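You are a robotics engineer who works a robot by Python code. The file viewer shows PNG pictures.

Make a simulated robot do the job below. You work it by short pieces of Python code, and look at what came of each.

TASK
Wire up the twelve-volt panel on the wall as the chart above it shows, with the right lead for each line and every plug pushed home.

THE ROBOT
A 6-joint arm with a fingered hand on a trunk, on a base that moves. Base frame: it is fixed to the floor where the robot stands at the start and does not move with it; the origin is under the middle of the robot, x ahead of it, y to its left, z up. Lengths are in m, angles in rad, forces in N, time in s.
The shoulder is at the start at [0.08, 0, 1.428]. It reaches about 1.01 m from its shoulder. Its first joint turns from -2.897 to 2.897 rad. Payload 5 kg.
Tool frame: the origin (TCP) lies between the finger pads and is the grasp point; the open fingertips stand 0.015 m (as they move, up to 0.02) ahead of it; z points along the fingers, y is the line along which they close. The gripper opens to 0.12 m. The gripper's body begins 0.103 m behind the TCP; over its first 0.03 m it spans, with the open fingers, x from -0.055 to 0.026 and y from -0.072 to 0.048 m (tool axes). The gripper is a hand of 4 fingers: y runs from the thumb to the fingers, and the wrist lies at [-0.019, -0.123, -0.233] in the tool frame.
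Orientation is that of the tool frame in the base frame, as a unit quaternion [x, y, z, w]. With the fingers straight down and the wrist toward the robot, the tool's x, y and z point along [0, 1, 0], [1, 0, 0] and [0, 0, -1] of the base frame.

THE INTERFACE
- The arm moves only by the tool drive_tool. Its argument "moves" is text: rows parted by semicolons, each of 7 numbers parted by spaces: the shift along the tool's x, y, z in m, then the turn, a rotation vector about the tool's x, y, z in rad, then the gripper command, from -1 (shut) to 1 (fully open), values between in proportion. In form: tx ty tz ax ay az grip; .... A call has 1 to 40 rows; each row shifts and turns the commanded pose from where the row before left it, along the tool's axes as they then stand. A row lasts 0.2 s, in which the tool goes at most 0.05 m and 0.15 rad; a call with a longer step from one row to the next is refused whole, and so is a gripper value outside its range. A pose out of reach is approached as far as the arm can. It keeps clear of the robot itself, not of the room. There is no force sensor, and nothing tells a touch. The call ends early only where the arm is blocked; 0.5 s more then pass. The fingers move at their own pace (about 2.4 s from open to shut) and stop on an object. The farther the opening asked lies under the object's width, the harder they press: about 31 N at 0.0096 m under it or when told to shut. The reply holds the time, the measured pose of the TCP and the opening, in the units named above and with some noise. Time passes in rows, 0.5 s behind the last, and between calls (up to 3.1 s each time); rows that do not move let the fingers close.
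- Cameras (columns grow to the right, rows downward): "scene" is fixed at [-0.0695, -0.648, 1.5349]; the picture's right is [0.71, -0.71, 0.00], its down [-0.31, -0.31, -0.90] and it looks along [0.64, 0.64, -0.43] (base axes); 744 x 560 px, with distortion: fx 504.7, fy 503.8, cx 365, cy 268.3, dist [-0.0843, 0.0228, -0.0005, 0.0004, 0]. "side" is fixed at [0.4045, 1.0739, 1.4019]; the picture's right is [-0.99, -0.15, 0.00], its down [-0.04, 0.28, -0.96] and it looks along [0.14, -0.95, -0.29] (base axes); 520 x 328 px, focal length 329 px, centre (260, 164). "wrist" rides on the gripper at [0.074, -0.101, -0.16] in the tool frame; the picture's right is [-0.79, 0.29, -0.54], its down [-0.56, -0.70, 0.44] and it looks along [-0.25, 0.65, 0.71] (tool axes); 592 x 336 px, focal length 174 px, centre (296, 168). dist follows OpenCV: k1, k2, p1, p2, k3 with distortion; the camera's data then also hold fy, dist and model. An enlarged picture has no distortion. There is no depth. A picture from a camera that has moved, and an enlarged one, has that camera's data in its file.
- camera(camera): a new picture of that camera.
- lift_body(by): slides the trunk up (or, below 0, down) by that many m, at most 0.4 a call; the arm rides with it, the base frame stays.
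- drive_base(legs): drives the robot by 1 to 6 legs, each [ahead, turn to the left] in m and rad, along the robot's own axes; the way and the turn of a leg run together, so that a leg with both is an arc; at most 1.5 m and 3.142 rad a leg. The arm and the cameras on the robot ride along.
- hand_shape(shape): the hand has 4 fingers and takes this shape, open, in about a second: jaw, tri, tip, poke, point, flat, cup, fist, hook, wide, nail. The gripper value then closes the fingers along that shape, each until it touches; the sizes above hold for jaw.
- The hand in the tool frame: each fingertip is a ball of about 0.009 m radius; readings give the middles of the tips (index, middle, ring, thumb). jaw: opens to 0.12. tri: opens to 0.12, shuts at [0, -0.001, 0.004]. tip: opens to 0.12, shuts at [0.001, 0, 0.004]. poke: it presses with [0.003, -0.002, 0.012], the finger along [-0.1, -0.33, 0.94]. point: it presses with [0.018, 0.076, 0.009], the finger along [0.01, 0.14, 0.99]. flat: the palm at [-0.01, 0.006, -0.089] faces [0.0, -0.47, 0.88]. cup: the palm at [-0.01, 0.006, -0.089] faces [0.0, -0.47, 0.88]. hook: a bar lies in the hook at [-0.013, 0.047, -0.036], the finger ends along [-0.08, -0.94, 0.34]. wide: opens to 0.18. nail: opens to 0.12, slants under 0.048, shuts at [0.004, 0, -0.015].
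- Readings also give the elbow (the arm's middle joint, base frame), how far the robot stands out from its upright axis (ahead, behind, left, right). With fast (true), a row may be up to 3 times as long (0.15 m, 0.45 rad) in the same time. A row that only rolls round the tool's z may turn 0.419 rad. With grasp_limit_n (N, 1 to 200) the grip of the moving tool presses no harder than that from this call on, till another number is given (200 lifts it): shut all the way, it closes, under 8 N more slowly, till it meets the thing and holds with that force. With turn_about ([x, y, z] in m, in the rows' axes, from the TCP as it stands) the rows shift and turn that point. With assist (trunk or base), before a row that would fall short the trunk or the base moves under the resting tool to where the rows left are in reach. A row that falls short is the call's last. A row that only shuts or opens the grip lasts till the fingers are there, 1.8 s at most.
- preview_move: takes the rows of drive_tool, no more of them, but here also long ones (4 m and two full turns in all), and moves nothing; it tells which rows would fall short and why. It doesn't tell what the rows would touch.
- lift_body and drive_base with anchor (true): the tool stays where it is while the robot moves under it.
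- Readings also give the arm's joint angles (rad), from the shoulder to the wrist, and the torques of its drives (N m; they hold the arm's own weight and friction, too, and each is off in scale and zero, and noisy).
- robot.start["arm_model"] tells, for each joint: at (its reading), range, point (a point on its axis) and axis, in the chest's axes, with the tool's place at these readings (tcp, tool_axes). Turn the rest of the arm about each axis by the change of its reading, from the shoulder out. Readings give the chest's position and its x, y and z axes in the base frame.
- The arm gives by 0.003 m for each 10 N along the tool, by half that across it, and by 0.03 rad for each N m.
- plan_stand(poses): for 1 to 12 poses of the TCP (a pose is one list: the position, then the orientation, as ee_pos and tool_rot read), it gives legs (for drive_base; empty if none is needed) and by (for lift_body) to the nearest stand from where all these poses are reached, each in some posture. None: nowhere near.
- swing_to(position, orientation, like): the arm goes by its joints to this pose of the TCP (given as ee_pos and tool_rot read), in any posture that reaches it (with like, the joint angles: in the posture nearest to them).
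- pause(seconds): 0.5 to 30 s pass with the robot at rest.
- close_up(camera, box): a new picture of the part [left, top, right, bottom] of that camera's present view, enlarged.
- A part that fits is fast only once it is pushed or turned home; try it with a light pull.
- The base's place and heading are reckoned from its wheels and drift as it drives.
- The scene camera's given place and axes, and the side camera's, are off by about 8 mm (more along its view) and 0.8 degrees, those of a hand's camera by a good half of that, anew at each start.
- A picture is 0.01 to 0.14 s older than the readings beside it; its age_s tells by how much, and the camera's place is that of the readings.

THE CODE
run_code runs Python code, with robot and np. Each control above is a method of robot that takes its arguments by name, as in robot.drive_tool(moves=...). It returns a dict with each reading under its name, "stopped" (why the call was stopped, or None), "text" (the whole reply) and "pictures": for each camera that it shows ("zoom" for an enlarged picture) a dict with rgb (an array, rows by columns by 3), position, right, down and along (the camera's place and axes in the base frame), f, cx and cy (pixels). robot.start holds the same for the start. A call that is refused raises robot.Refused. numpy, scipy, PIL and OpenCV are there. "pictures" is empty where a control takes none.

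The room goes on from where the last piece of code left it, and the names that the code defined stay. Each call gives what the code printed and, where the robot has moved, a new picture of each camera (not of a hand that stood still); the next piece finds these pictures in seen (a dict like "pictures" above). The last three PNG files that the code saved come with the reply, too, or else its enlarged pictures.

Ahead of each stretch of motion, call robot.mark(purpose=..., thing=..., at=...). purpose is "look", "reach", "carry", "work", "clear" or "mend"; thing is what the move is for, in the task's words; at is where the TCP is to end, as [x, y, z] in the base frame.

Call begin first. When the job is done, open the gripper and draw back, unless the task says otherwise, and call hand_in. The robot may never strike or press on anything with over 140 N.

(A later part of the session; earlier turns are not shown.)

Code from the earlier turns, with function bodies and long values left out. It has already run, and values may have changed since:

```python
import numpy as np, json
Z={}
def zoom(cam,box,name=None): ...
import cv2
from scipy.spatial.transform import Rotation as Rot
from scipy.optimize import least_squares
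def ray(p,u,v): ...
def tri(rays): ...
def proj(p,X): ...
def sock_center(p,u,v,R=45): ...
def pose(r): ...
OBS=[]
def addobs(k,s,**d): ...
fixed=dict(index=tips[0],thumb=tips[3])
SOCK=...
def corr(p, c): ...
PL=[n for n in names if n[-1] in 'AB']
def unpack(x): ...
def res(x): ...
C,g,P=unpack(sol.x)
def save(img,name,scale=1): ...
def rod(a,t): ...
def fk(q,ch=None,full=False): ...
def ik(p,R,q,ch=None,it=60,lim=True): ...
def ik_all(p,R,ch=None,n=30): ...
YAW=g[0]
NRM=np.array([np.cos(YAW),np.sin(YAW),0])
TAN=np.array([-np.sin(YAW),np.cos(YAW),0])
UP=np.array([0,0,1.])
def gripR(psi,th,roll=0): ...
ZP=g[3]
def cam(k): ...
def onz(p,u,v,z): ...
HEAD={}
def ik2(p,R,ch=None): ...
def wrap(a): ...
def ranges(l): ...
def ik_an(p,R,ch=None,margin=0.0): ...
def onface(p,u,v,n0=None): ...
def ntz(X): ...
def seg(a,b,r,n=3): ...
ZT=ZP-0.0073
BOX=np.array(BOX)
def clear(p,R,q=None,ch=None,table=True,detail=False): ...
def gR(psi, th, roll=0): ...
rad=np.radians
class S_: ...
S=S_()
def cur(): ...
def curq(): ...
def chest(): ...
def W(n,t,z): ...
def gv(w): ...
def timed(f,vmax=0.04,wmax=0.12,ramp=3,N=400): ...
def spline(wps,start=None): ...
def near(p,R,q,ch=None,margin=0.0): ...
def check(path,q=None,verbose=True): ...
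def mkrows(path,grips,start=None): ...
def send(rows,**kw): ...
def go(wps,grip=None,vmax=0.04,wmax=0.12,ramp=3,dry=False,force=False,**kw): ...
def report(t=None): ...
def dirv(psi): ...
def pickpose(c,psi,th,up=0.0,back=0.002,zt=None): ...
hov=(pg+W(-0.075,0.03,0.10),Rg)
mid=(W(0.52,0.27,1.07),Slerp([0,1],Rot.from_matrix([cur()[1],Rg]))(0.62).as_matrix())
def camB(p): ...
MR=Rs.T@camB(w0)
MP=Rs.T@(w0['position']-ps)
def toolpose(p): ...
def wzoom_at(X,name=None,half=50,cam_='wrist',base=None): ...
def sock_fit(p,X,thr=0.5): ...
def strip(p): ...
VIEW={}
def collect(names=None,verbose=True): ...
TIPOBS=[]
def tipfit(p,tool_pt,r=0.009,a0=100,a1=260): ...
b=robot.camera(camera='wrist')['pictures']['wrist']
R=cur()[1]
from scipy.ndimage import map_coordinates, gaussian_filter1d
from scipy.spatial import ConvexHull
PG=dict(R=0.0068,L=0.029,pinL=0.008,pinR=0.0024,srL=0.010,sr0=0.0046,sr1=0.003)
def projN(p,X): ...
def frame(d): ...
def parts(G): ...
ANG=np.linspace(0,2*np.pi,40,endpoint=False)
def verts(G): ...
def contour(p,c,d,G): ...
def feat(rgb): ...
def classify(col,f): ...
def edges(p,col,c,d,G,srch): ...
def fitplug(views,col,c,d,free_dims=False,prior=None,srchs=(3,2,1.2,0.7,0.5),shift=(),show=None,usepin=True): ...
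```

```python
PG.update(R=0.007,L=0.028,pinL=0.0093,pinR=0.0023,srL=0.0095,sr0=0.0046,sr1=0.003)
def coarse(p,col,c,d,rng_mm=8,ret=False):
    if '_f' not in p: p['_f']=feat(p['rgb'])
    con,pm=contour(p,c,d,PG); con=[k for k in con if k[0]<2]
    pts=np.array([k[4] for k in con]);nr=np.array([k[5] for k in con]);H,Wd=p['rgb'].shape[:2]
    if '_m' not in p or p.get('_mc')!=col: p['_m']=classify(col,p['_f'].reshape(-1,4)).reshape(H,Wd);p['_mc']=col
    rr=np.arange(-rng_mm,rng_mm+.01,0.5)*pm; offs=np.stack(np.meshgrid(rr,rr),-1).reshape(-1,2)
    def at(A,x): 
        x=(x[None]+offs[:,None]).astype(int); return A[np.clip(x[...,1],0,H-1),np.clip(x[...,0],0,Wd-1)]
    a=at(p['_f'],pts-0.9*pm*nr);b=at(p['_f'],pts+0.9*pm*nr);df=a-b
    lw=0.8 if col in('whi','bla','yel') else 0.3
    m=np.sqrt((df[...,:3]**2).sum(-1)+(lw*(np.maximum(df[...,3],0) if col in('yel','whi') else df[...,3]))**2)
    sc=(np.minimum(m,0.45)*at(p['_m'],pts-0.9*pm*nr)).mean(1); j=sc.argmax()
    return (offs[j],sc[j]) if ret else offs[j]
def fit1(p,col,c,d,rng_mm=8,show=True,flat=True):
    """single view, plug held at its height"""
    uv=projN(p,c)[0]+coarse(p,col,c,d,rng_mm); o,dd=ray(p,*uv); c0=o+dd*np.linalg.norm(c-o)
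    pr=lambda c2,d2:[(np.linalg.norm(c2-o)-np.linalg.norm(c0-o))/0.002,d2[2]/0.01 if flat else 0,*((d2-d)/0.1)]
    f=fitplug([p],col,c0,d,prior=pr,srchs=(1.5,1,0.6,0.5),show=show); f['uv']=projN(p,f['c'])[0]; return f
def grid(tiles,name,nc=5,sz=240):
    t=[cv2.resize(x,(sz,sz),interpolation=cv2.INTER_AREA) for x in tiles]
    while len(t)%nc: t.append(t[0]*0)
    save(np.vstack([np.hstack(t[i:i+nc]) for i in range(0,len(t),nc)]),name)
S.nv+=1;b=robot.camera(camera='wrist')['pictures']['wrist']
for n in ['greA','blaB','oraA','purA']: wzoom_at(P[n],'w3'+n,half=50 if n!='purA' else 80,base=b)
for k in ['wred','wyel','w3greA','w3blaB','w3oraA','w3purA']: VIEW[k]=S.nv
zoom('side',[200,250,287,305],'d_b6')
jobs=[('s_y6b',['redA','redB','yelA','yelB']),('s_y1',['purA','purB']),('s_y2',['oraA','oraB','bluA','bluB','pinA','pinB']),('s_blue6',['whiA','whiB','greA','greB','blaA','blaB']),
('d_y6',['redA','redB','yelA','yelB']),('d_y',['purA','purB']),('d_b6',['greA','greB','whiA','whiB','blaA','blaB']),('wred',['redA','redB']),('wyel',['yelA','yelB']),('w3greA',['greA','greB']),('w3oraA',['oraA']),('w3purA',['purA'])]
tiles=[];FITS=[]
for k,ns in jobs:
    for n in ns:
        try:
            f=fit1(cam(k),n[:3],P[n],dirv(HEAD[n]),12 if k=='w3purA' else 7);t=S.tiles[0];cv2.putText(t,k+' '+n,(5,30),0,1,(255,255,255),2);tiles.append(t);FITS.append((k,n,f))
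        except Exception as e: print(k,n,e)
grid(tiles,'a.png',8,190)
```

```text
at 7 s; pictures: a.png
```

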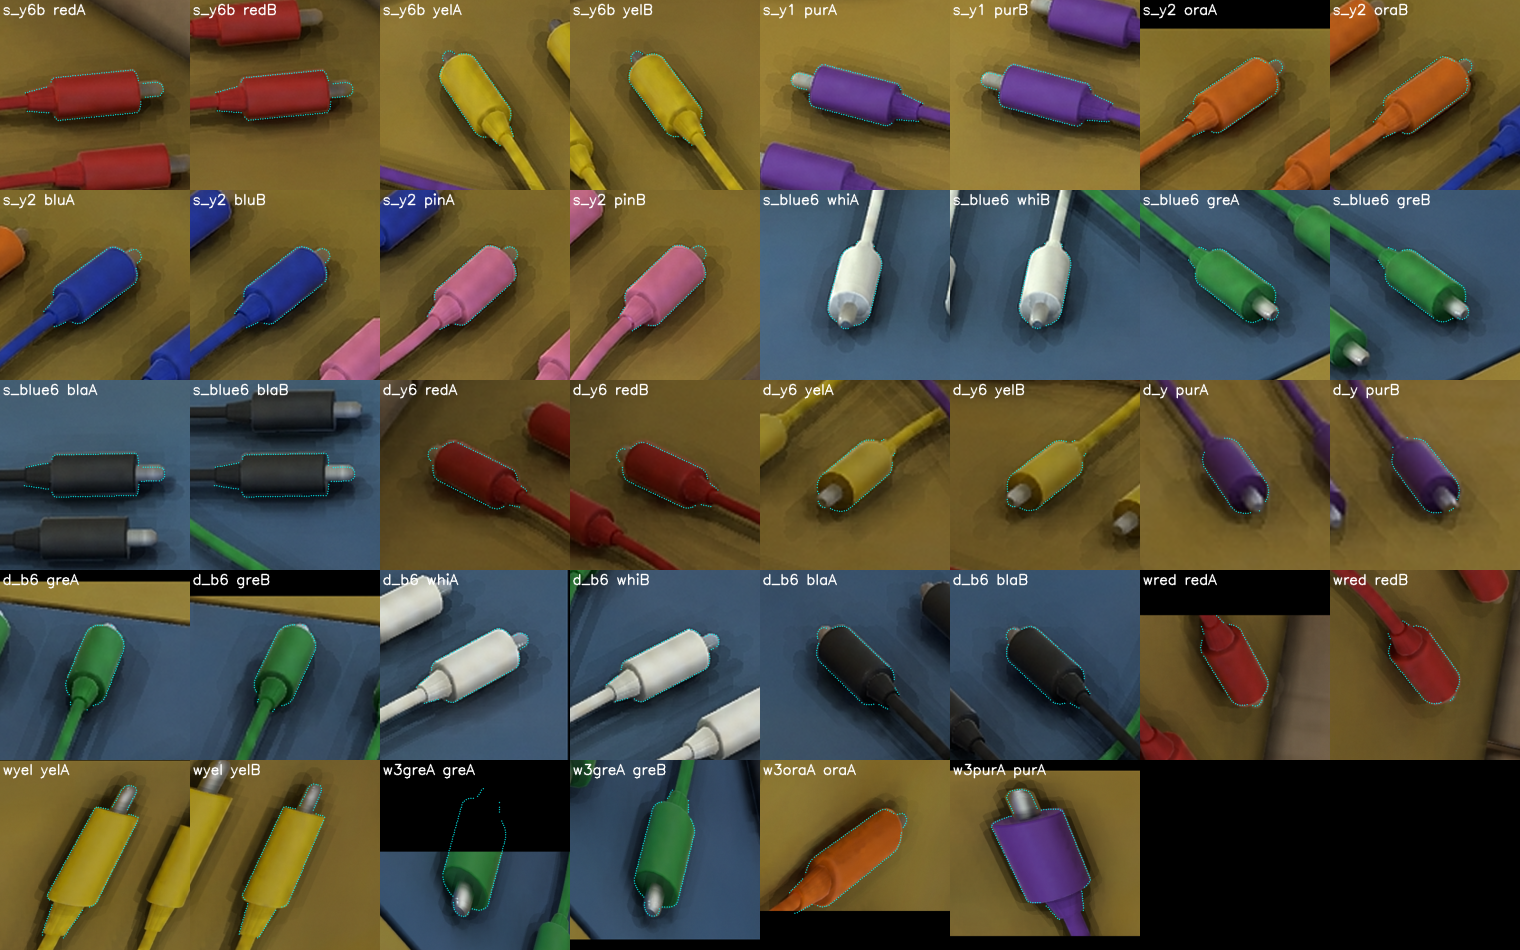

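```python
OBS=[o for o in OBS if o[1] not in PL or o[0]=='w0_y']
OBS=[(o[0],o[1],o[2],1.5) if o[1] in PL else o for o in OBS]
for k,n,f in FITS:
    if (k,n)==('w3greA','greA'): continue
    OBS.append((k,n,f['uv'],0.6 if k[0]!='w' else 1.0 if n!='purA' else 3))
    if k[0]=='s': HEAD[n]=np.arctan2(f['d'][1],f['d'][0])
S.nv-=1; collect()
VSIG={0:1,1:4,2:2.5}
def BA(verbose=True):
    global C,g,P,NRM,TAN,YAW,ZP,ZT,BOX
    names=sorted({o[1] for o in OBS}-set(fixed)); vids=sorted({VIEW[o[0]] for o in OBS if o[0] in VIEW}); nb=22+3*len(names)
    keys=sorted({o[0] for o in OBS}); byk={k:[o for o in OBS if o[0]==k] for k in keys}
    base={k:(np.array(Z[k]['position']),camB(Z[k]),Z[k]['f'],np.array([Z[k]['cx'],Z[k]['cy']])) for k in keys+[t[0] for t in TIPOBS]}
    UV={k:np.array([o[2] for o in byk[k]]) for k in keys};SG={k:np.array([o[3] for o in byk[k]])[:,None] for k in keys}
    def un(x):
        Pp={n:x[22+3*i:25+3*i] for i,n in enumerate(names)};Pp.update(fixed)
        return {'s':x[0:6],'d':x[6:12],'w':x[12:18]},x[18:22],Pp,{v:x[nb+6*i:nb+6*i+6] for i,v in enumerate(vids)}
    def res(x):
        Cc,gg,Pp,V=un(x);out=[];RC={k:Rot.from_rotvec(Cc[k][3:]).as_matrix() for k in Cc};RV={v:Rot.from_rotvec(V[v][3:]).as_matrix() for v in V}
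        for k in keys:
            pos,B,f,c=base[k];X=(np.array([Pp[o[1]] for o in byk[k]])-pos)@B
            if k in VIEW: X=(X-V[VIEW[k]][:3])@RV[VIEW[k]]
            X=(X-Cc[k[0]][:3])@RC[k[0]]
            out.append(((c+f*X[:,:2]/X[:,2:]-UV[k])/SG[k]).ravel())
        for k,t,uv in TIPOBS:
            pos,B,f,c=base[k];X=(((t-MP)@MR)-Cc['w'][:3])@RC['w'];out.append((c+f*X[:2]/X[2]-uv)/(0.0006*f/X[2]))
        for k,s in (('s',1),('d',1),('w',.55)): out+=[Cc[k][:3]/(np.array([.007,.007,.014])*s),Cc[k][3:]/(0.011*s)]
        for v in vids: out+=[V[v][:3]/(0.00025*VSIG.get(v,1)),V[v][3:]/(0.0008*VSIG.get(v,1))]
        nrm=np.array([np.cos(gg[0]),np.sin(gg[0]),0])
        out.append([(Pp[n]@nrm-gg[1])/0.00015 for n in SOCK]+[(Pp[n]@nrm-gg[2])/0.0005 for n in ['cTL','cTR','cBL','cBR']]+[(Pp[n][2]-gg[3])/0.0003 for n in names if n[:4] in PL])
        for row in (SOCK[:9],SOCK[9:]):
            zz=np.array([Pp[n][2] for n in row]); out.append((zz-zz.mean())/0.00015)
        out.append([(Pp['cTL'][2]-Pp['cTR'][2])/.001,(Pp['cBL'][2]-Pp['cBR'][2])/.001])
        return np.concatenate(out)
    x0=np.r_[C['s'],C['d'],C['w'],g,np.concatenate([P[n] for n in names]),np.zeros(6*len(vids))]
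    sol=least_squares(res,x0,loss='soft_l1',x_scale=0.001,max_nfev=40)
    old=dict(P);C,g,Pn,V=un(sol.x);P.update(Pn)
    YAW=g[0];NRM=dirv(YAW);TAN=np.cross(UP,NRM);ZP=g[3];ZT=ZP-0.007
    BOX[:4,0]=g[1];BOX[6,5]=ZT
    sd=np.sqrt(np.diag(np.linalg.inv(sol.jac.T@sol.jac)))
    if verbose:
        print('cost',round(sol.cost,1),len(sol.fun),C,g);print('sd',sd[:22])
        for n in ['solar','load','feed','f2','fan','f7','usb','redB']: i=names.index(n);print(n,ntz(P[n]),'moved',((P[n]-old[n])*1000).round(1),'sd',(sd[22+3*i:25+3*i]*1000).round(1))
        print({v:(V[v]*1000).round(1).tolist() for v in V})
        j=0
        for k in keys:
            for o in byk[k]:
                e=sol.fun[j:j+2];j+=2
                if abs(e).max()>2.5: print(' outlier',o[:2],e*o[3])
        print('tips',sol.fun[j:j+2*len(TIPOBS)]*0.6)
import time;t0=time.time();BA();print(time.time()-t0)
print({n:round(P[n]@TAN,4) for n in SOCK})
```

```text
view 3 [('cin', [-2.1, 0.7]), ('cout', [-2.0, 0.9]), ('radio', [-1.8, 1.7]), ('charge', [-2.5, 0.7]), ('load', [-2.6, 0.9]), ('f5', [-2.3, 1.5])]
cost 22.9 352 {'s': array([ 0.0063, -0.0109, -0.0224,  0.0092,  0.0009, -0.0003]), 'd': array([ 0.0019, -0.0013,  0.0041, -0.0064, -0.0007, -0.0048]), 'w': array([-0.0047, -0.0019,  0.0102,  0.0028,  0.0027,  0.0097])} [-0.0669  0.6934  0.7434  0.8256]
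sd [0.0031 0.001  0.0022 0.0006 0.002  0.0011 0.0015 0.0008 0.0022 0.0006 0.0022 0.0011 0.0007 0.0008 0.0014 0.0019 0.001  0.001  0.0022 0.0015 0.0017 0.001 ]
solar [0.6934 0.4467 1.114 ] moved [ 0.9 -0.5 -1.1] sd [0.9 0.9 0.7]
load [0.6934 0.309  0.9838] moved [ 0.8 -1.1 -1.8] sd [1.  0.7 0.8]
feed [0.6934 0.1488 0.9839] moved [ 0.7 -1.8 -1.9] sd [1.3 0.6 0.8]
f2 [0.6935 0.0636 0.9839] moved [ 0.6 -2.2 -1.8] sd [1.4 0.6 0.8]
fan [ 0.6934 -0.0006  1.1141] moved [ 0.6 -2.5 -1.4] sd [1.5 0.7 0.7]
f7 [ 0.6934 -0.1287  0.9839] moved [ 0.6 -2.9 -1.9] sd [1.8 0.8 0.8]
usb [ 0.6934 -0.2568  1.1141] moved [ 0.5 -3.5 -1.4] sd [2.  1.  0.7]
redB [ 0.6781 -0.0091  0.8253] moved [ 0.8 -2.2 -3. ] sd [1.6 0.7 1. ]
{0: [-0.0, -0.0, -0.0, 0.0, 0.0, 0.2], 1: [0.4, 0.4, 1.0, -0.1, 0.6, 1.3], 2: [-0.7, 0.3, 0.8, 1.3, -0.0, -0.2], 3: [0.2, -0.0, -0.1, -0.2, 0.1, -0.2]}
tips [-0.4947 -0.1017]
4.92604923248291
{'solar': np.float64(0.4467), 'cin': np.float64(0.334), 'cout': np.float64(0.2438), 'pump': np.float64(0.0636), 'fan': np.float64(-0.0006), 'radio': np.float64(-0.0646), 'fridge': np.float64(-0.1288), 'lights': np.float64(-0.1928), 'usb': np.float64(-0.2568), 'charge': np.float64(0.3992), 'load': np.float64(0.309), 'feed': np.float64(0.1488), 'f2': np.float64(0.0636), 'f3': np.float64(-0.0003), 'f5': np.float64(-0.0645), 'f7': np.float64(-0.1287), 'f10': np.float64(-0.1929), 'f15': np.float64(-0.2569)}
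at 7 s; pictures: 098_zoom.png, 099_zoom.png, 100_zoom.png
```

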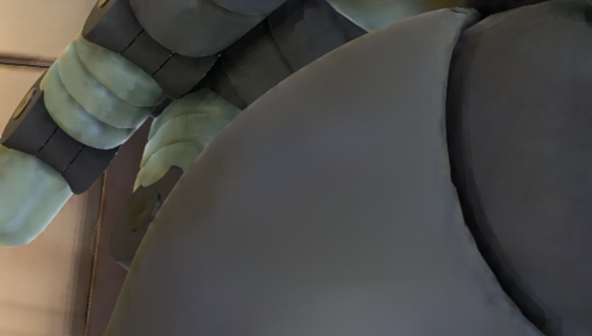

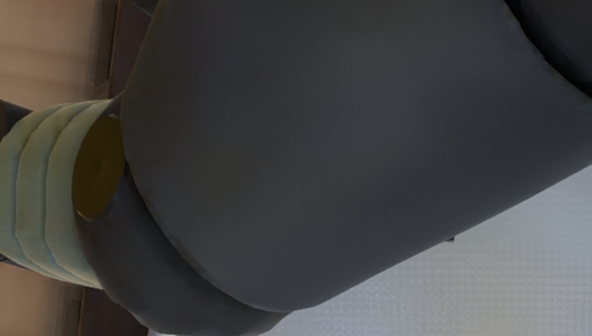

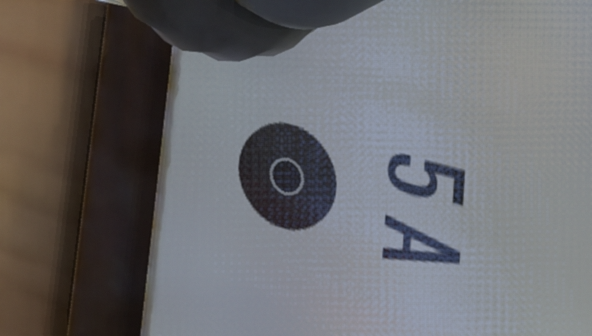

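```python
pm_,Rm_=pose(S.log[0])
S.cmd=(mid[0]+mid[1]@Rm_.T@(hov[0]-pm_),mid[1]@Rm_.T@hov[1])
print('meas-cmd',(cur()[0]-S.cmd[0])*1000,Rot.from_matrix(cur()[1]@S.cmd[1].T).as_rotvec()*1000)
S.bias=(np.zeros(3),np.eye(3))
def setbias():
    p,R=cur(); S.bias=(p-S.cmd[0],R@S.cmd[1].T)
def aim(): return S.cmd[0]+S.bias[0],S.bias[1]@S.cmd[1]
def tocmd(w): return w[0]-S.bias[0],S.bias[1].T@w[1]
def send(rows,**kw):
    for i in range(0,len(rows),40):
        ch=rows[i:i+40]
        S.r=robot.drive_tool(moves='; '.join(ch),**kw); S.grip=float(ch[-1].split()[-1])
        p,R=S.cmd
        for row in ch:
            v=np.array(row.split(),float); p=p+R@v[:3];R=R@Rot.from_rotvec(v[3:6]).as_matrix()
        S.cmd=(p,R)
        if S.r['stopped']: print('STOPPED',S.r['stopped'],S.r['text']);break
    S.log.append({k:v for k,v in S.r.items() if k not in('pictures','text')})
    return S.r
def go(wps,grip=None,vmax=0.04,wmax=0.12,ramp=3,dry=False,force=False,settle=1,**kw):
    path=timed(spline([tocmd(w) for w in wps],S.cmd),vmax,wmax,ramp)
    ok=check(path)
    if dry or not(ok or force):
        if not ok:
            print('NOT OK')
            if not dry: raise RuntimeError('path not ok')
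        return path
    path=path+[path[-1]]*settle
    send(mkrows(path,S.grip if grip is None else grip,S.cmd),**kw); report(wps[-1]); return path
setbias()
pg,Rg=pickpose(P['redB'],HEAD['redB'],rad(-45))
pre=(pg+[0,0,0.022],Rg)
go([(pg+W(-0.015,0.005,0.04),Rg),pre],vmax=0.03);
b=collect()
wzoom_at(P['redB'],'wr2',base=b);VIEW['wr2']=S.nv
f=fit1(cam('wr2'),'red',P['redB'],dirv(HEAD['redB']));print(f['c']-P['redB'],f['d'],dirv(HEAD['redB']),f['n'])
save(np.hstack([cv2.resize(S.tiles[0],(336,336)),Z['wr2']['rgb']]),'a.png',1.4)
a=wzoom_at(P['redB'],'dr2',half=43,cam_='side');a2=wzoom_at(P['redB'],'sr2',half=62,cam_='scene');save(a['rgb'],'b.png',1.5);save(a2['rgb'],'c.png')
```

```text
meas-cmd [ 0.7772 -0.1775 -2.0995] [-1.1267 -1.699   1.4489]
rows 6 max joint step 0.10 limit margin 0.53 clearance 0.019 (row,sphere,box (5, 16, 0)) q_end [ 0.15  0.05  0.    1.66  0.38 -0.81 -1.49]
t=8.3 ntz [ 0.6728 -0.0068  0.8549] open 0.0254 err mm [-1.6 -0.2  1.6] rot [-1.  2.  0.] tips [0.0012, 0.0217, 0.0056] [0.0007, -0.0232, 0.004]
view 4 [('feed', [0.0, -1.0]), ('f5', [0.5, -0.4])]
[ 0.0012  0.0005 -0.0007] [ 0.8173 -0.5761 -0.0063] [ 0.805  -0.5932  0.    ] [52]
at 8 s; pictures: scene, wrist, side, a.png, b.png, c.png
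```

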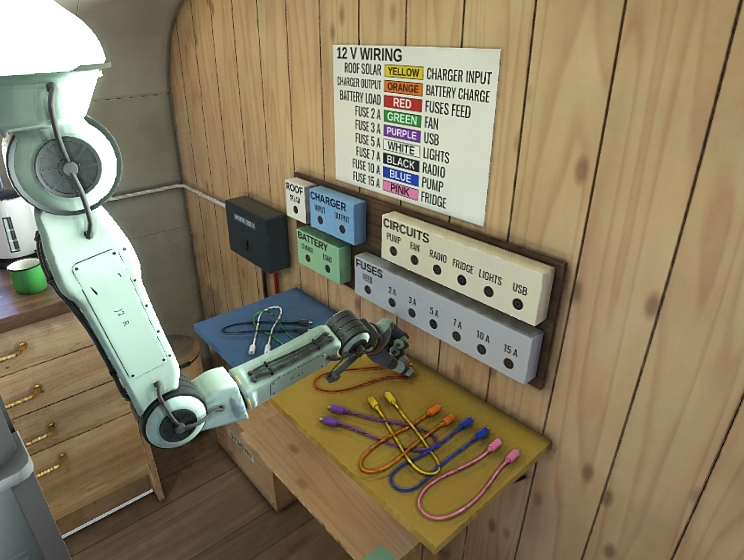

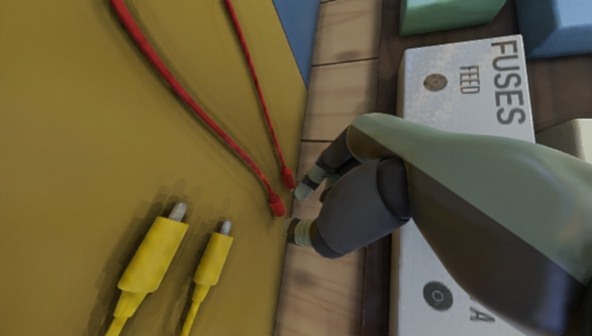

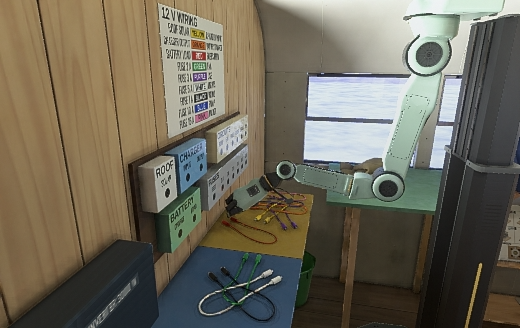

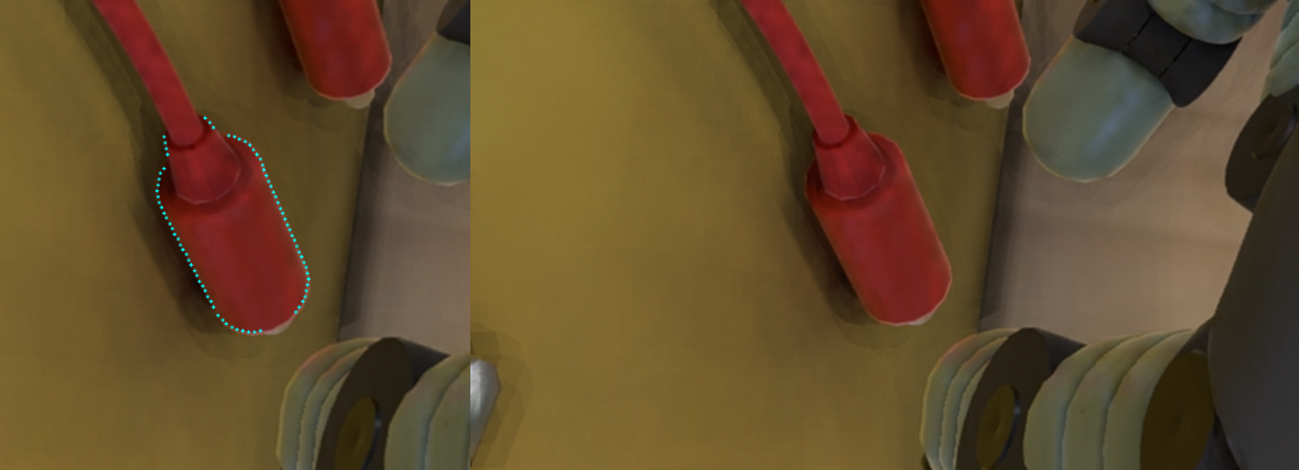

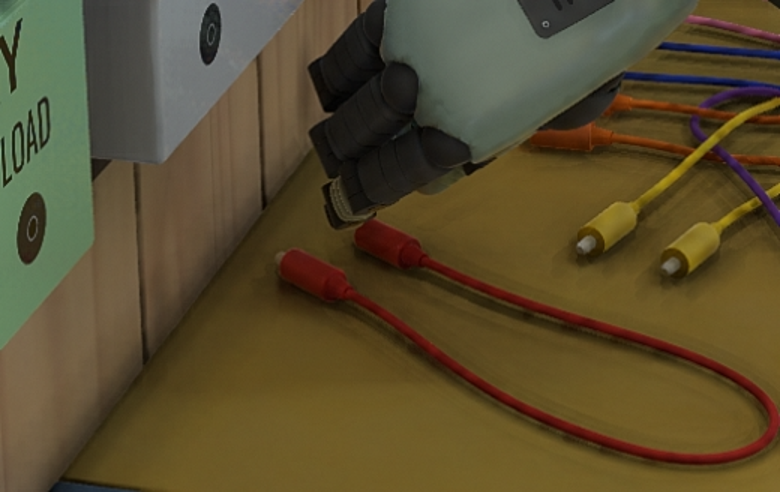

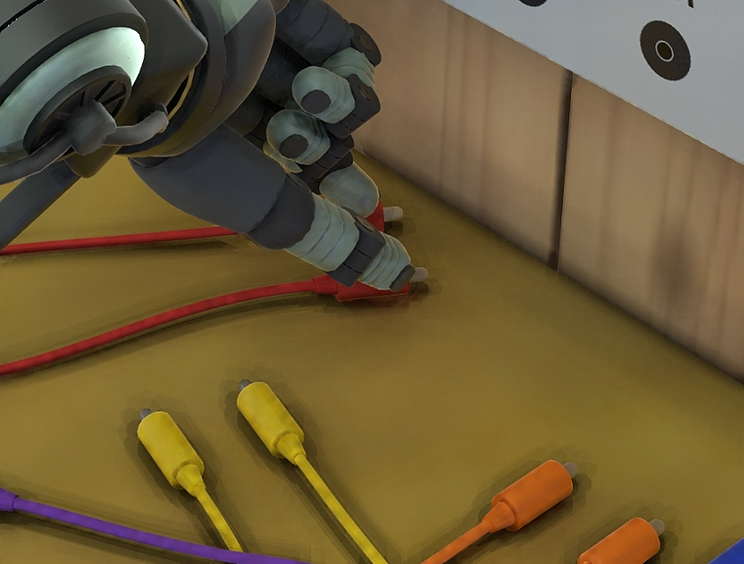

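```python
OBS.append(('wr2','redB',f['uv'],1.0))
for n in ('yelA','yelB'):
    wzoom_at(P[n],'wy2'+n,half=65,base=b);VIEW['wy2'+n]=S.nv
    ff_=fit1(cam('wy2'+n),'yel',P[n],dirv(HEAD[n]));OBS.append(('wy2'+n,n,ff_['uv'],1.5));print(ff_['c']-P[n])
# index tip ball
def tipball(k,tool_pt):
    p=cam(k);tp,R=toolpose(Z[k]);X=tp+R@tool_pt;c=projN(p,X)[0];rp=0.009*p['f']/((X-p['position'])@p['along'])
    F=feat(p['rgb']);a=np.radians(np.arange(60,200,4));rr=np.arange(0.75,1.25,0.005)*rp
    pts=c+rr[None,:,None]*np.c_[np.cos(a),np.sin(a)][:,None]
    pr=np.stack([map_coordinates(F[...,j],[pts[...,1]-.5,pts[...,0]-.5],order=1) for j in range(3)],-1)
    e=rr[np.linalg.norm(gaussian_filter1d(pr,3,axis=1,order=1),axis=2).argmax(1)];E=c+e[:,None]*np.c_[np.cos(a),np.sin(a)]
    s=least_squares(lambda x:np.linalg.norm(E-x[:2],axis=1)-x[2],np.r_[c,rp],loss='cauchy');return s.x,c,rp
o=tipball('wr2',np.array(S.r['fingertips'][0]));print(o)
TIPOBS[:]=[('wr2',np.array(S.r['fingertips'][0]),o[0][:2])]
BA()
TIPC=np.array([0.001,-0.0007,0.0049])
setbias()
pg,Rg=pickpose(P['redB'],HEAD['redB'],rad(-45),up=-0.0003)
go([(pg,Rg)],vmax=0.012,ramp=2,settle=0)
print(S.r['joint torques'])
send(['0 0 0 0 0 0 -1'],grasp_limit_n=25);report((pg,Rg));print(S.r['text'])
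def views(X,name='a.png',wh=50):
    a=wzoom_at(X,'vw',half=wh);b_=wzoom_at(X,'dv',half=43,cam_='side');c=wzoom_at(X,'sv',half=62,cam_='scene');Z['wv']=Z['vw']
    save(np.hstack([cv2.resize(a['rgb'][:,96:496],(476,400)),cv2.resize(b_['rgb'][:,80:440],(439,400)),c['rgb'][82:482,150:594]]),name)
views(P['redB'])
```

```text
[-0.0011  0.0007  0.0003]
[ 0.0009 -0.0004 -0.0018]
(array([438.7237,  80.4006,  46.2108]), array([439.2688,  86.3148]), np.float64(44.72186745811917))
cost 27.0 368 {'s': array([ 0.0064, -0.0107, -0.0213,  0.0092,  0.0009, -0.0003]), 'd': array([ 0.0024, -0.0016,  0.0065, -0.0063, -0.0006, -0.0048]), 'w': array([-0.0042, -0.0008,  0.0101,  0.0033,  0.003 ,  0.0099])} [-0.0669  0.6927  0.7426  0.8264]
sd [0.0029 0.001  0.0021 0.0006 0.0019 0.0011 0.0015 0.0008 0.0021 0.0006 0.002  0.0011 0.0007 0.0008 0.0014 0.0018 0.001  0.001  0.002  0.0015 0.0016 0.0009]
solar [0.6927 0.4455 1.1143] moved [-0.8 -1.2  0.2] sd [0.9 0.9 0.7]
load [0.6928 0.308  0.9843] moved [-0.7 -1.   0.5] sd [1.  0.7 0.7]
feed [0.6928 0.148  0.9844] moved [-0.7 -0.8  0.4] sd [1.3 0.6 0.7]
f2 [0.6928 0.063  0.9844] moved [-0.7 -0.6  0.5] sd [1.4 0.6 0.7]
fan [ 0.6927 -0.001   1.1143] moved [-0.7 -0.5  0.2] sd [1.5 0.7 0.7]
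f7 [ 0.6927 -0.129   0.9843] moved [-0.7 -0.2  0.5] sd [1.7 0.8 0.7]
usb [ 0.6927 -0.2569  1.1143] moved [-0.7  0.   0.2] sd [1.9 0.9 0.7]
redB [ 0.6774 -0.0095  0.8261] moved [-0.7 -0.4  0.8] sd [1.6 0.7 0.9]
{0: [0.0, -0.0, -0.0, 0.0, 0.3, 0.0], 1: [0.3, 0.4, 0.9, -0.4, 0.4, 1.1], 2: [-0.9, -0.0, 0.6, 1.3, -0.2, -0.7], 3: [0.1, -0.4, -0.4, -0.3, -0.3, -0.5], 4: [0.1, 0.3, 0.2, 0.2, 0.2, 0.6]}
tips [-0.4039  0.2124]
rows 3 max joint step 0.03 limit margin 0.92 clearance 0.013 (row,sphere,box (2, 27, 6)) q_end [ 0.15  0.05  0.    1.59  0.41 -0.74 -1.53]
t=9.3 ntz [ 0.675  -0.0052  0.8354] open 0.0256 err mm [1.1 1.1 2.7] rot [ 2. -1.  2.] tips [0.0012, 0.0217, 0.0056] [0.0007, -0.0232, 0.004]
[0.54, 12.86, 0.94, 9.41, 0.64, 1.33, 0.18]
t=10.7 ntz [ 0.6764 -0.0053  0.8373] open 0.0052 err mm [2.6 1.  4.6] rot [ 1. -8. -0.] tips [0.0044, 0.0136, 0.0063] [0.0, -0.012, 0.0023]
time: 10.7
ee_pos: [0.6745, -0.0505, 0.8373]
tool_rot: [0.289, 0.876, -0.118, 0.367]
opening: 0.0052
shape: tip
fingertips: [[0.0044, 0.0136, 0.0063], [-0.0114, -0.0053, -0.0589], [-0.0328, -0.0084, -0.0688], [0.0, -0.012, 0.0023]]
joint angles: [0.15, 0.056, 0.0, 1.6, 0.408, -0.749, -1.525]
joint torques: [0.85, 8.03, 0.77, 6.2, 0.21, 0.02, 0.41]
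elbow: [0.1395, -0.0115, 1.0231]
joints allow a turn about the tool's z of: [0.524, -2.269]
trunk travel left (down, up): [-0.707, 0.133]
robot x, y, heading: [0.0015, 0.0034, -0.003]
stands out: [0.707, 0.296, 0.338, 0.338]
chest position: [-0.0004, -0.0, 1.4273]
chest axes: [[1.0, 0.0, 0.0004], [0.0, 1.0, 0.0], [-0.0004, 0.0, 1.0]]
at 11 s; pictures: scene, wrist, side, a.png
```

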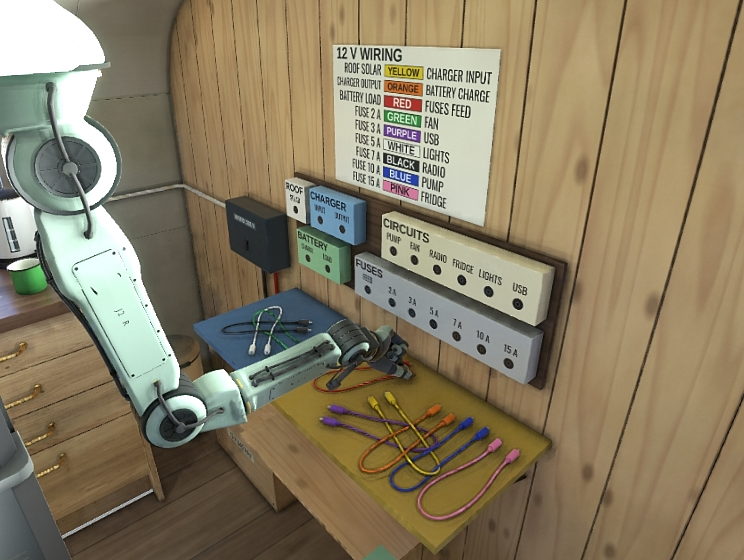

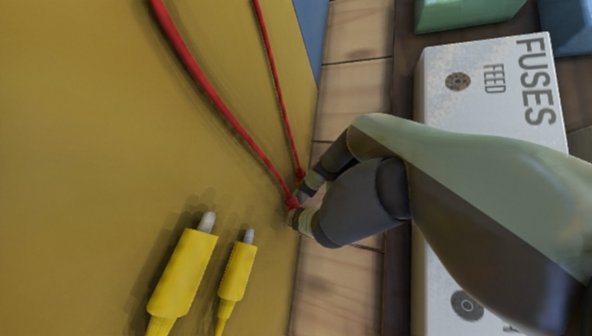

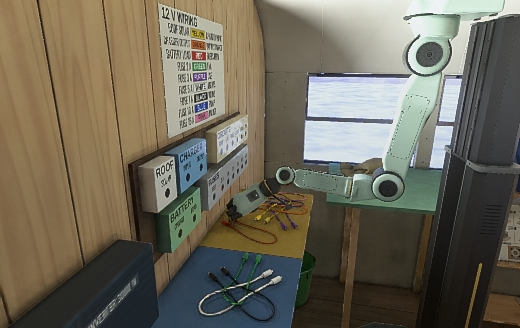

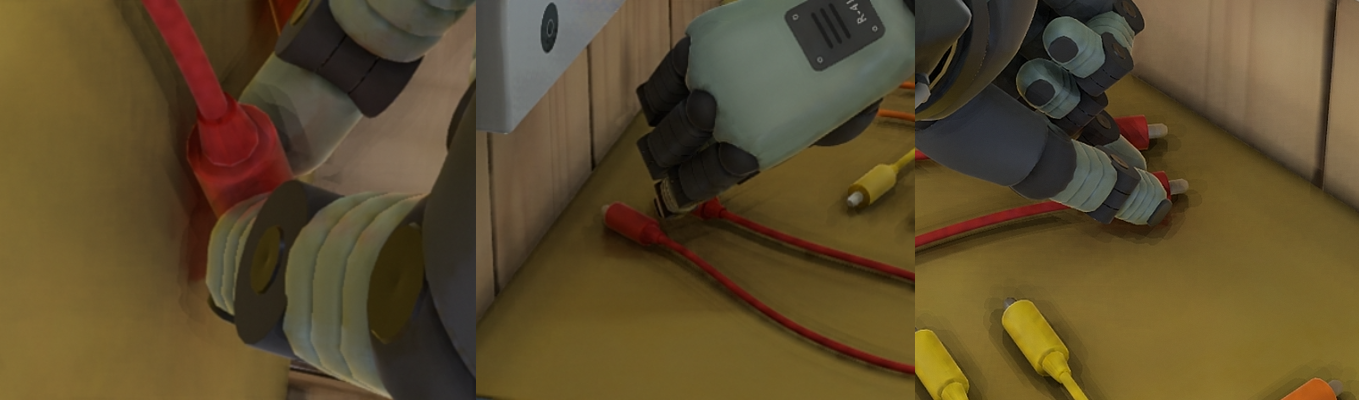

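```python
for l in S.log[-4:]: print(l['time'],ntz(np.array(l['ee_pos'])),l['joint angles'],l['joint torques'],l['chest position'],fk(np.array(l['joint angles']),np.array(l['chest position']))[0]-l['ee_pos'])
print('cmd',ntz(S.cmd[0]))
p,R=cur()
for t in S.r['fingertips']: print(ntz(p+R@np.array(t)))
f=fitplug([cam('wv'),cam('sv')],'red',P['redB'],dirv(HEAD['redB']),srchs=(2,1.5,1,0.6),show='a.png');print(ntz(f['c']),f['d'],f['n'],f['sd'])
save(Z['sv']['rgb'][180:380,260:500],'b.png',4)
```

```text
6.0 [0.6028 0.0255 0.9372] [0.072, -0.096, 0.0, 2.066, 0.244, -1.023, -1.309] [0.35, 10.04, 0.97, 10.83, 0.43, 1.94, 0.29] [0.0008, -0.0004, 1.4292] [-0.0001 -0.0005  0.0022]
8.3 [ 0.6728 -0.0068  0.8549] [0.152, 0.052, 0.0, 1.665, 0.382, -0.813, -1.492] [0.37, 13.83, 1.05, 10.86, 0.7, 1.73, 0.18] [0.0007, -0.0005, 1.4292] [ 0.001  -0.0002  0.0021]
9.3 [ 0.675  -0.0052  0.8354] [0.15, 0.056, 0.0, 1.597, 0.407, -0.752, -1.525] [0.54, 12.86, 0.94, 9.41, 0.64, 1.33, 0.18] [-0.0006, -0.0001, 1.4273] [-0.0006 -0.0004 -0.0016]
10.7 [ 0.6764 -0.0053  0.8373] [0.15, 0.056, 0.0, 1.6, 0.408, -0.749, -1.525] [0.85, 8.03, 0.77, 6.2, 0.21, 0.02, 0.41] [-0.0004, -0.0, 1.4273] [-0.0008 -0.0003 -0.0013]
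cmd [ 0.6746 -0.006   0.8332]
[0.6849 0.0055 0.8298]
[0.6448 0.0083 0.8868]
[0.6498 0.0013 0.9089]
[ 0.6713 -0.0163  0.8356]
[ 0.684  -0.003   0.8221] [ 0.9274 -0.1698 -0.3333] [42, 16] [0.4053 0.107  0.1907 0.2531 0.2381]
at 11 s; pictures: a.png, b.png
```

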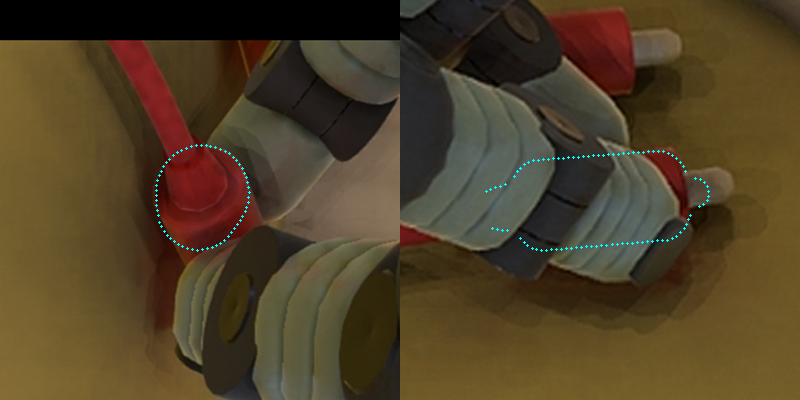

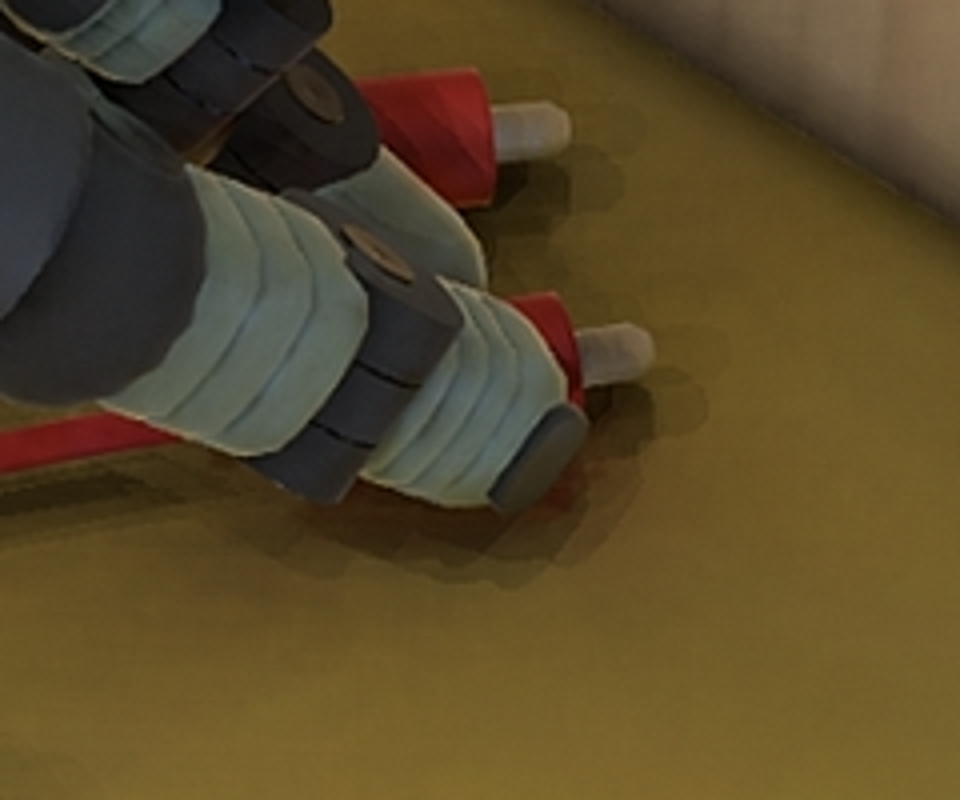

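```python
b=collect();print(toolpose(b)[0],cur()[0])
def campose_err(vid):
    obs=[o for o in OBS if VIEW.get(o[0])==vid]; cams={o[0]:cam(o[0]) for o in obs}
    f=lambda x:np.concatenate([(projN(cams[o[0]],P[o[1]]-x*1e-3)[0]-o[2])/o[3] for o in obs]+[x*0.05])
    s=least_squares(f,np.zeros(3));return ntz(s.x),abs(s.fun).max(),len(obs)
for n in ('yelA','yelB'):
    wzoom_at(P[n],'wy3'+n,half=70,base=b);VIEW['wy3'+n]=S.nv
    ff_=fit1(cam('wy3'+n),'yel',P[n],dirv(HEAD[n]));OBS.append(('wy3'+n,n,ff_['uv'],1.5));print(ff_['c']-P[n])
for v in range(1,S.nv+1): print(v,campose_err(v))
VSIG[S.nv]=10
q=cam('sv');im=cv2.resize(Z['sv']['rgb'][180:380,260:500],None,fx=4,fy=4,interpolation=cv2.INTER_CUBIC)
for t in (S.r['fingertips'][0],S.r['fingertips'][3]):
    X=p+R@np.array(t);uv=(projN(q,X)[0]-[260,180])*4;cv2.circle(im,tuple(uv.astype(int).tolist()),int(4*0.009*q['f']/((X-q['position'])@q['along'])),(255,255,0),1)
for k in contour(q,P['redB'],dirv(HEAD['redB']),PG)[0]: cv2.circle(im,tuple(((k[4]-[260,180])*4).astype(int).tolist()),1,(0,255,255),-1)
save(im,'a.png')
```

```text
view 5 [('feed', [2.0, 0.3]), ('f5', [1.7, 1.2])]
[ 0.6732 -0.0501  0.8361] [ 0.6745 -0.0505  0.8373]
[ 0.0001 -0.0006  0.0009]
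[ 0.0018 -0.0014 -0.0003]
1 (array([ 0.7898, -0.7859, -0.226 ]), np.float64(1.804413617816465), 7)
2 (array([ 0.0127,  0.6058, -1.1782]), np.float64(1.4669888176217682), 6)
3 (array([-0.4521,  0.2684,  0.0473]), np.float64(2.1966360411335017), 13)
4 (array([ 0.2489, -0.2323,  0.0604]), np.float64(1.7570768732164765), 5)
5 (array([ 0.1599,  0.5726, -1.3318]), np.float64(2.799185553183321), 4)
at 11 s; pictures: a.png
```

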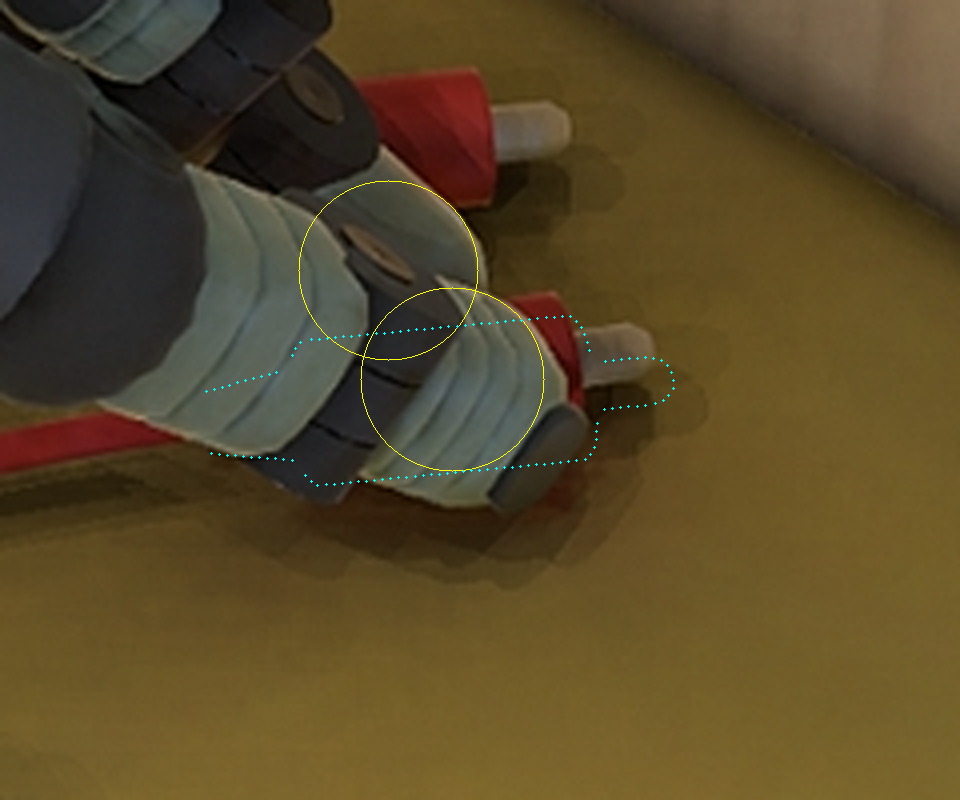

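```python
robot.mark(purpose='mend',thing='red lead, first plug: grip anew, lower',at=pg.round(3).tolist())
def pickpose(c,psi,th,up=0.0,back=0.002,zt=None):
    R=gR(psi,th,rad(2.0) if th<0 else rad(-1.3)); X=np.array(c,float)-back*dirv(psi); X[2]=(ZT if zt is None else zt)+0.0095+up
    return X-R@TIPC,R
pg,Rg=pickpose(P['redB']+0.002*np.cross(UP,dirv(HEAD['redB'])),HEAD['redB'],rad(-45),up=-0.0012)
print([ (pg+Rg@np.array(t))[2] for t in ([0.0012, 0.0217, 0.0056],[0.0007, -0.0232, 0.004])])
send([f'0 0 0 0 0 0 {gv(0.023)}']);report();print(S.r['joint torques'],S.r['chest position'])
go([(pg,Rg)],vmax=0.012,ramp=1,settle=1);print(S.r['joint torques'],S.r['chest position'])
b=collect(['feed','f5']);print(toolpose(b)[0],cur()[0]);VSIG[S.nv]=10
views(P['redB'])
```

```text
[np.float64(0.8278169734672414), np.float64(0.8277340057300648)]
t=13.4 ntz [ 0.6739 -0.0057  0.834 ] open 0.0241 tips [0.0013, 0.0219, 0.0049] [-0.0002, -0.022, 0.0024]
[1.11, 12.11, 0.8, 8.89, 0.31, 1.26, 0.18] [-0.0003, 0.0002, 1.4272]
rows 1 max joint step 0.05 limit margin 0.98 clearance 0.013 (row,sphere,box (0, 27, 6)) q_end [ 0.16  0.05  0.    1.59  0.46 -0.72 -1.55]
t=14.5 ntz [ 0.6746 -0.005   0.8336] open 0.0207 err mm [-0.2 -0.2  1.7] rot [-0.  6.  1.] tips [0.0019, 0.0191, 0.0046] [-0.0011, -0.0212, 0.0037]
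[0.55, 12.8, 0.9, 9.58, 0.48, 1.24, 0.31] [-0.0006, 0.0003, 1.4272]
view 6 [('feed', [0.5, -0.3]), ('f5', [0.2, -0.2])]
[ 0.673  -0.0489  0.8341] [ 0.6728 -0.0501  0.8336]
at 15 s; pictures: scene, wrist, side, a.png
```

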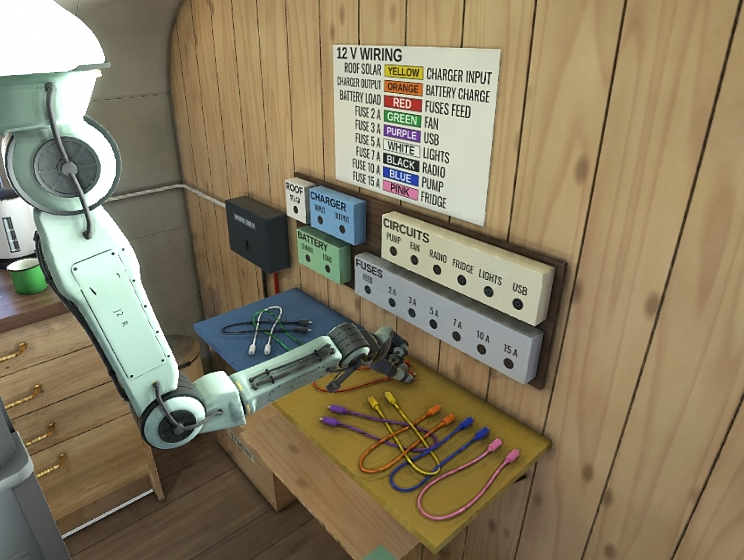

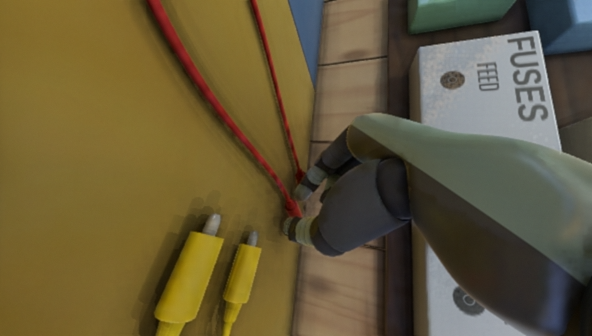

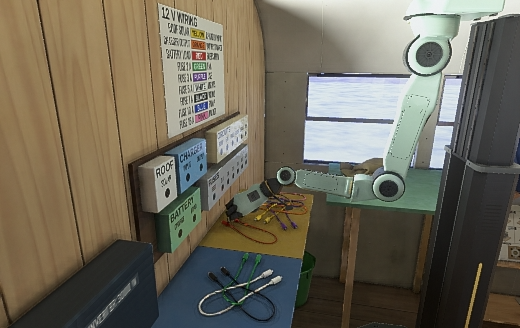

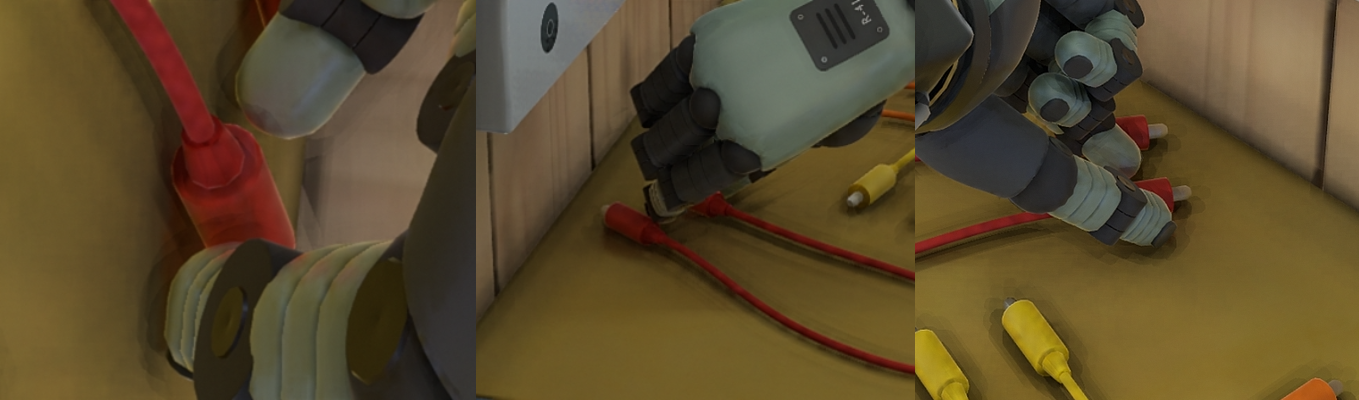

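```python
send(['0 0 0 0 0 0 -1'],grasp_limit_n=8);report();print(S.r['joint torques'])
if S.r['opening']>0.0145: send(['0 0 0 0 0 0 -1']);report()
views(P['redB'],'a.png')
if S.r['opening']>0.009:
    robot.mark(purpose='carry',thing='red lead, first plug, to BATTERY LOAD',at=(P['load']-0.016*NRM).round(3).tolist())
    go([(pg+W(-0.01,0,0.025),Rg)],vmax=0.01,ramp=2);print(S.r['joint torques'],S.r['chest position'])
    views(cur()[0],'b.png')
```

```text
t=15.3 ntz [ 0.6751 -0.0048  0.8339] open 0.007 tips [0.0015, 0.0162, 0.0058] [-0.0018, -0.0131, 0.0042]
[1.41, 12.14, 0.77, 8.73, 0.39, 1.15, 0.25]
at 15 s; pictures: scene, wrist, side, a.png
```

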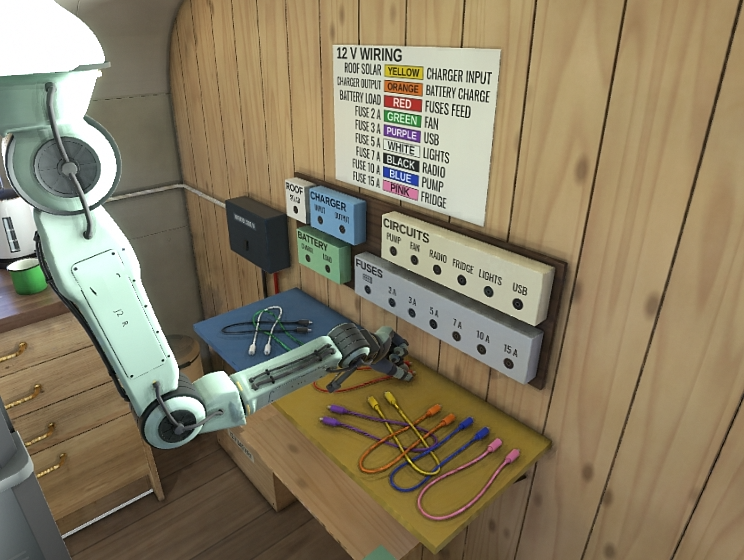

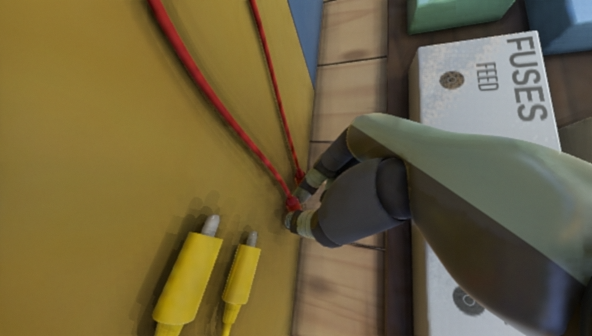

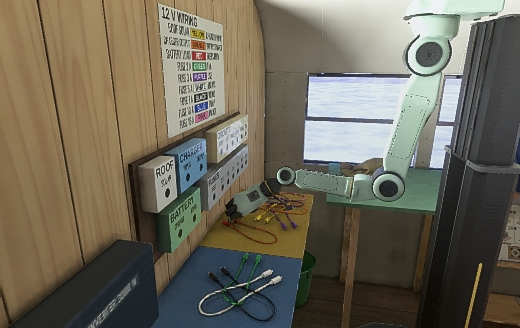

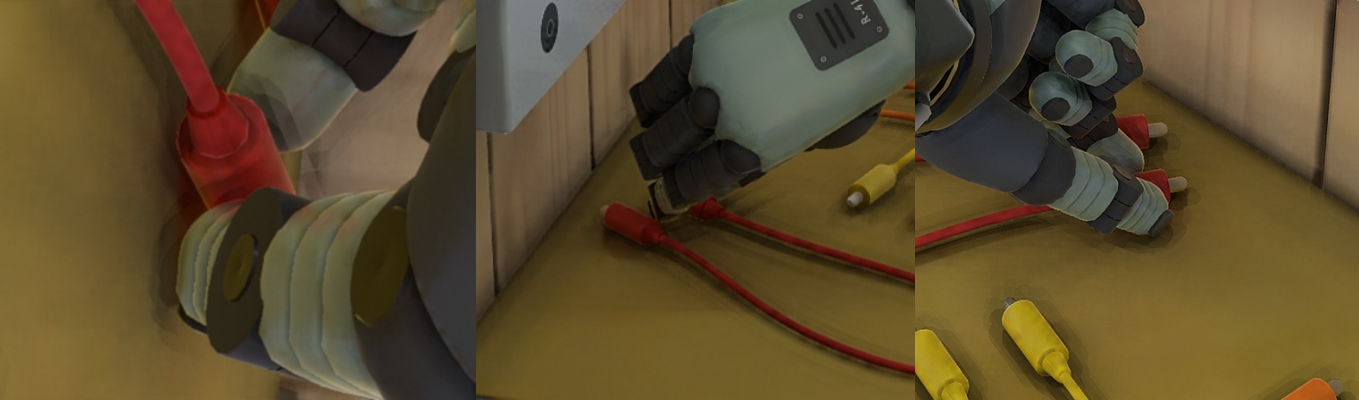

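```python
robot.mark(purpose='carry',thing='red lead, first plug, to BATTERY LOAD',at=(P['load']-0.016*NRM).round(3).tolist())
go([(pg+W(-0.015,0.005,0.035),Rg)],vmax=0.012,ramp=2);print(S.r['joint torques'],S.r['chest position'])
views(cur()[0],'b.png')
```

```text
rows 5 max joint step 0.04 limit margin 0.83 clearance 0.018 (row,sphere,box (0, 27, 6)) q_end [ 0.15  0.01  0.    1.73  0.4  -0.82 -1.48]
t=16.8 ntz [0.6601 0.0002 0.8674] open 0.0067 err mm [ 0.3 -0.   0.5] rot [ 1.  3. -0.] tips [0.0023, 0.0141, 0.0045] [0.0002, -0.0142, 0.0036]
[0.45, 13.74, 0.54, 10.52, 0.63, 1.71, 0.25] [0.0002, 0.0, 1.4272]
at 17 s; pictures: scene, wrist, side, b.png
```

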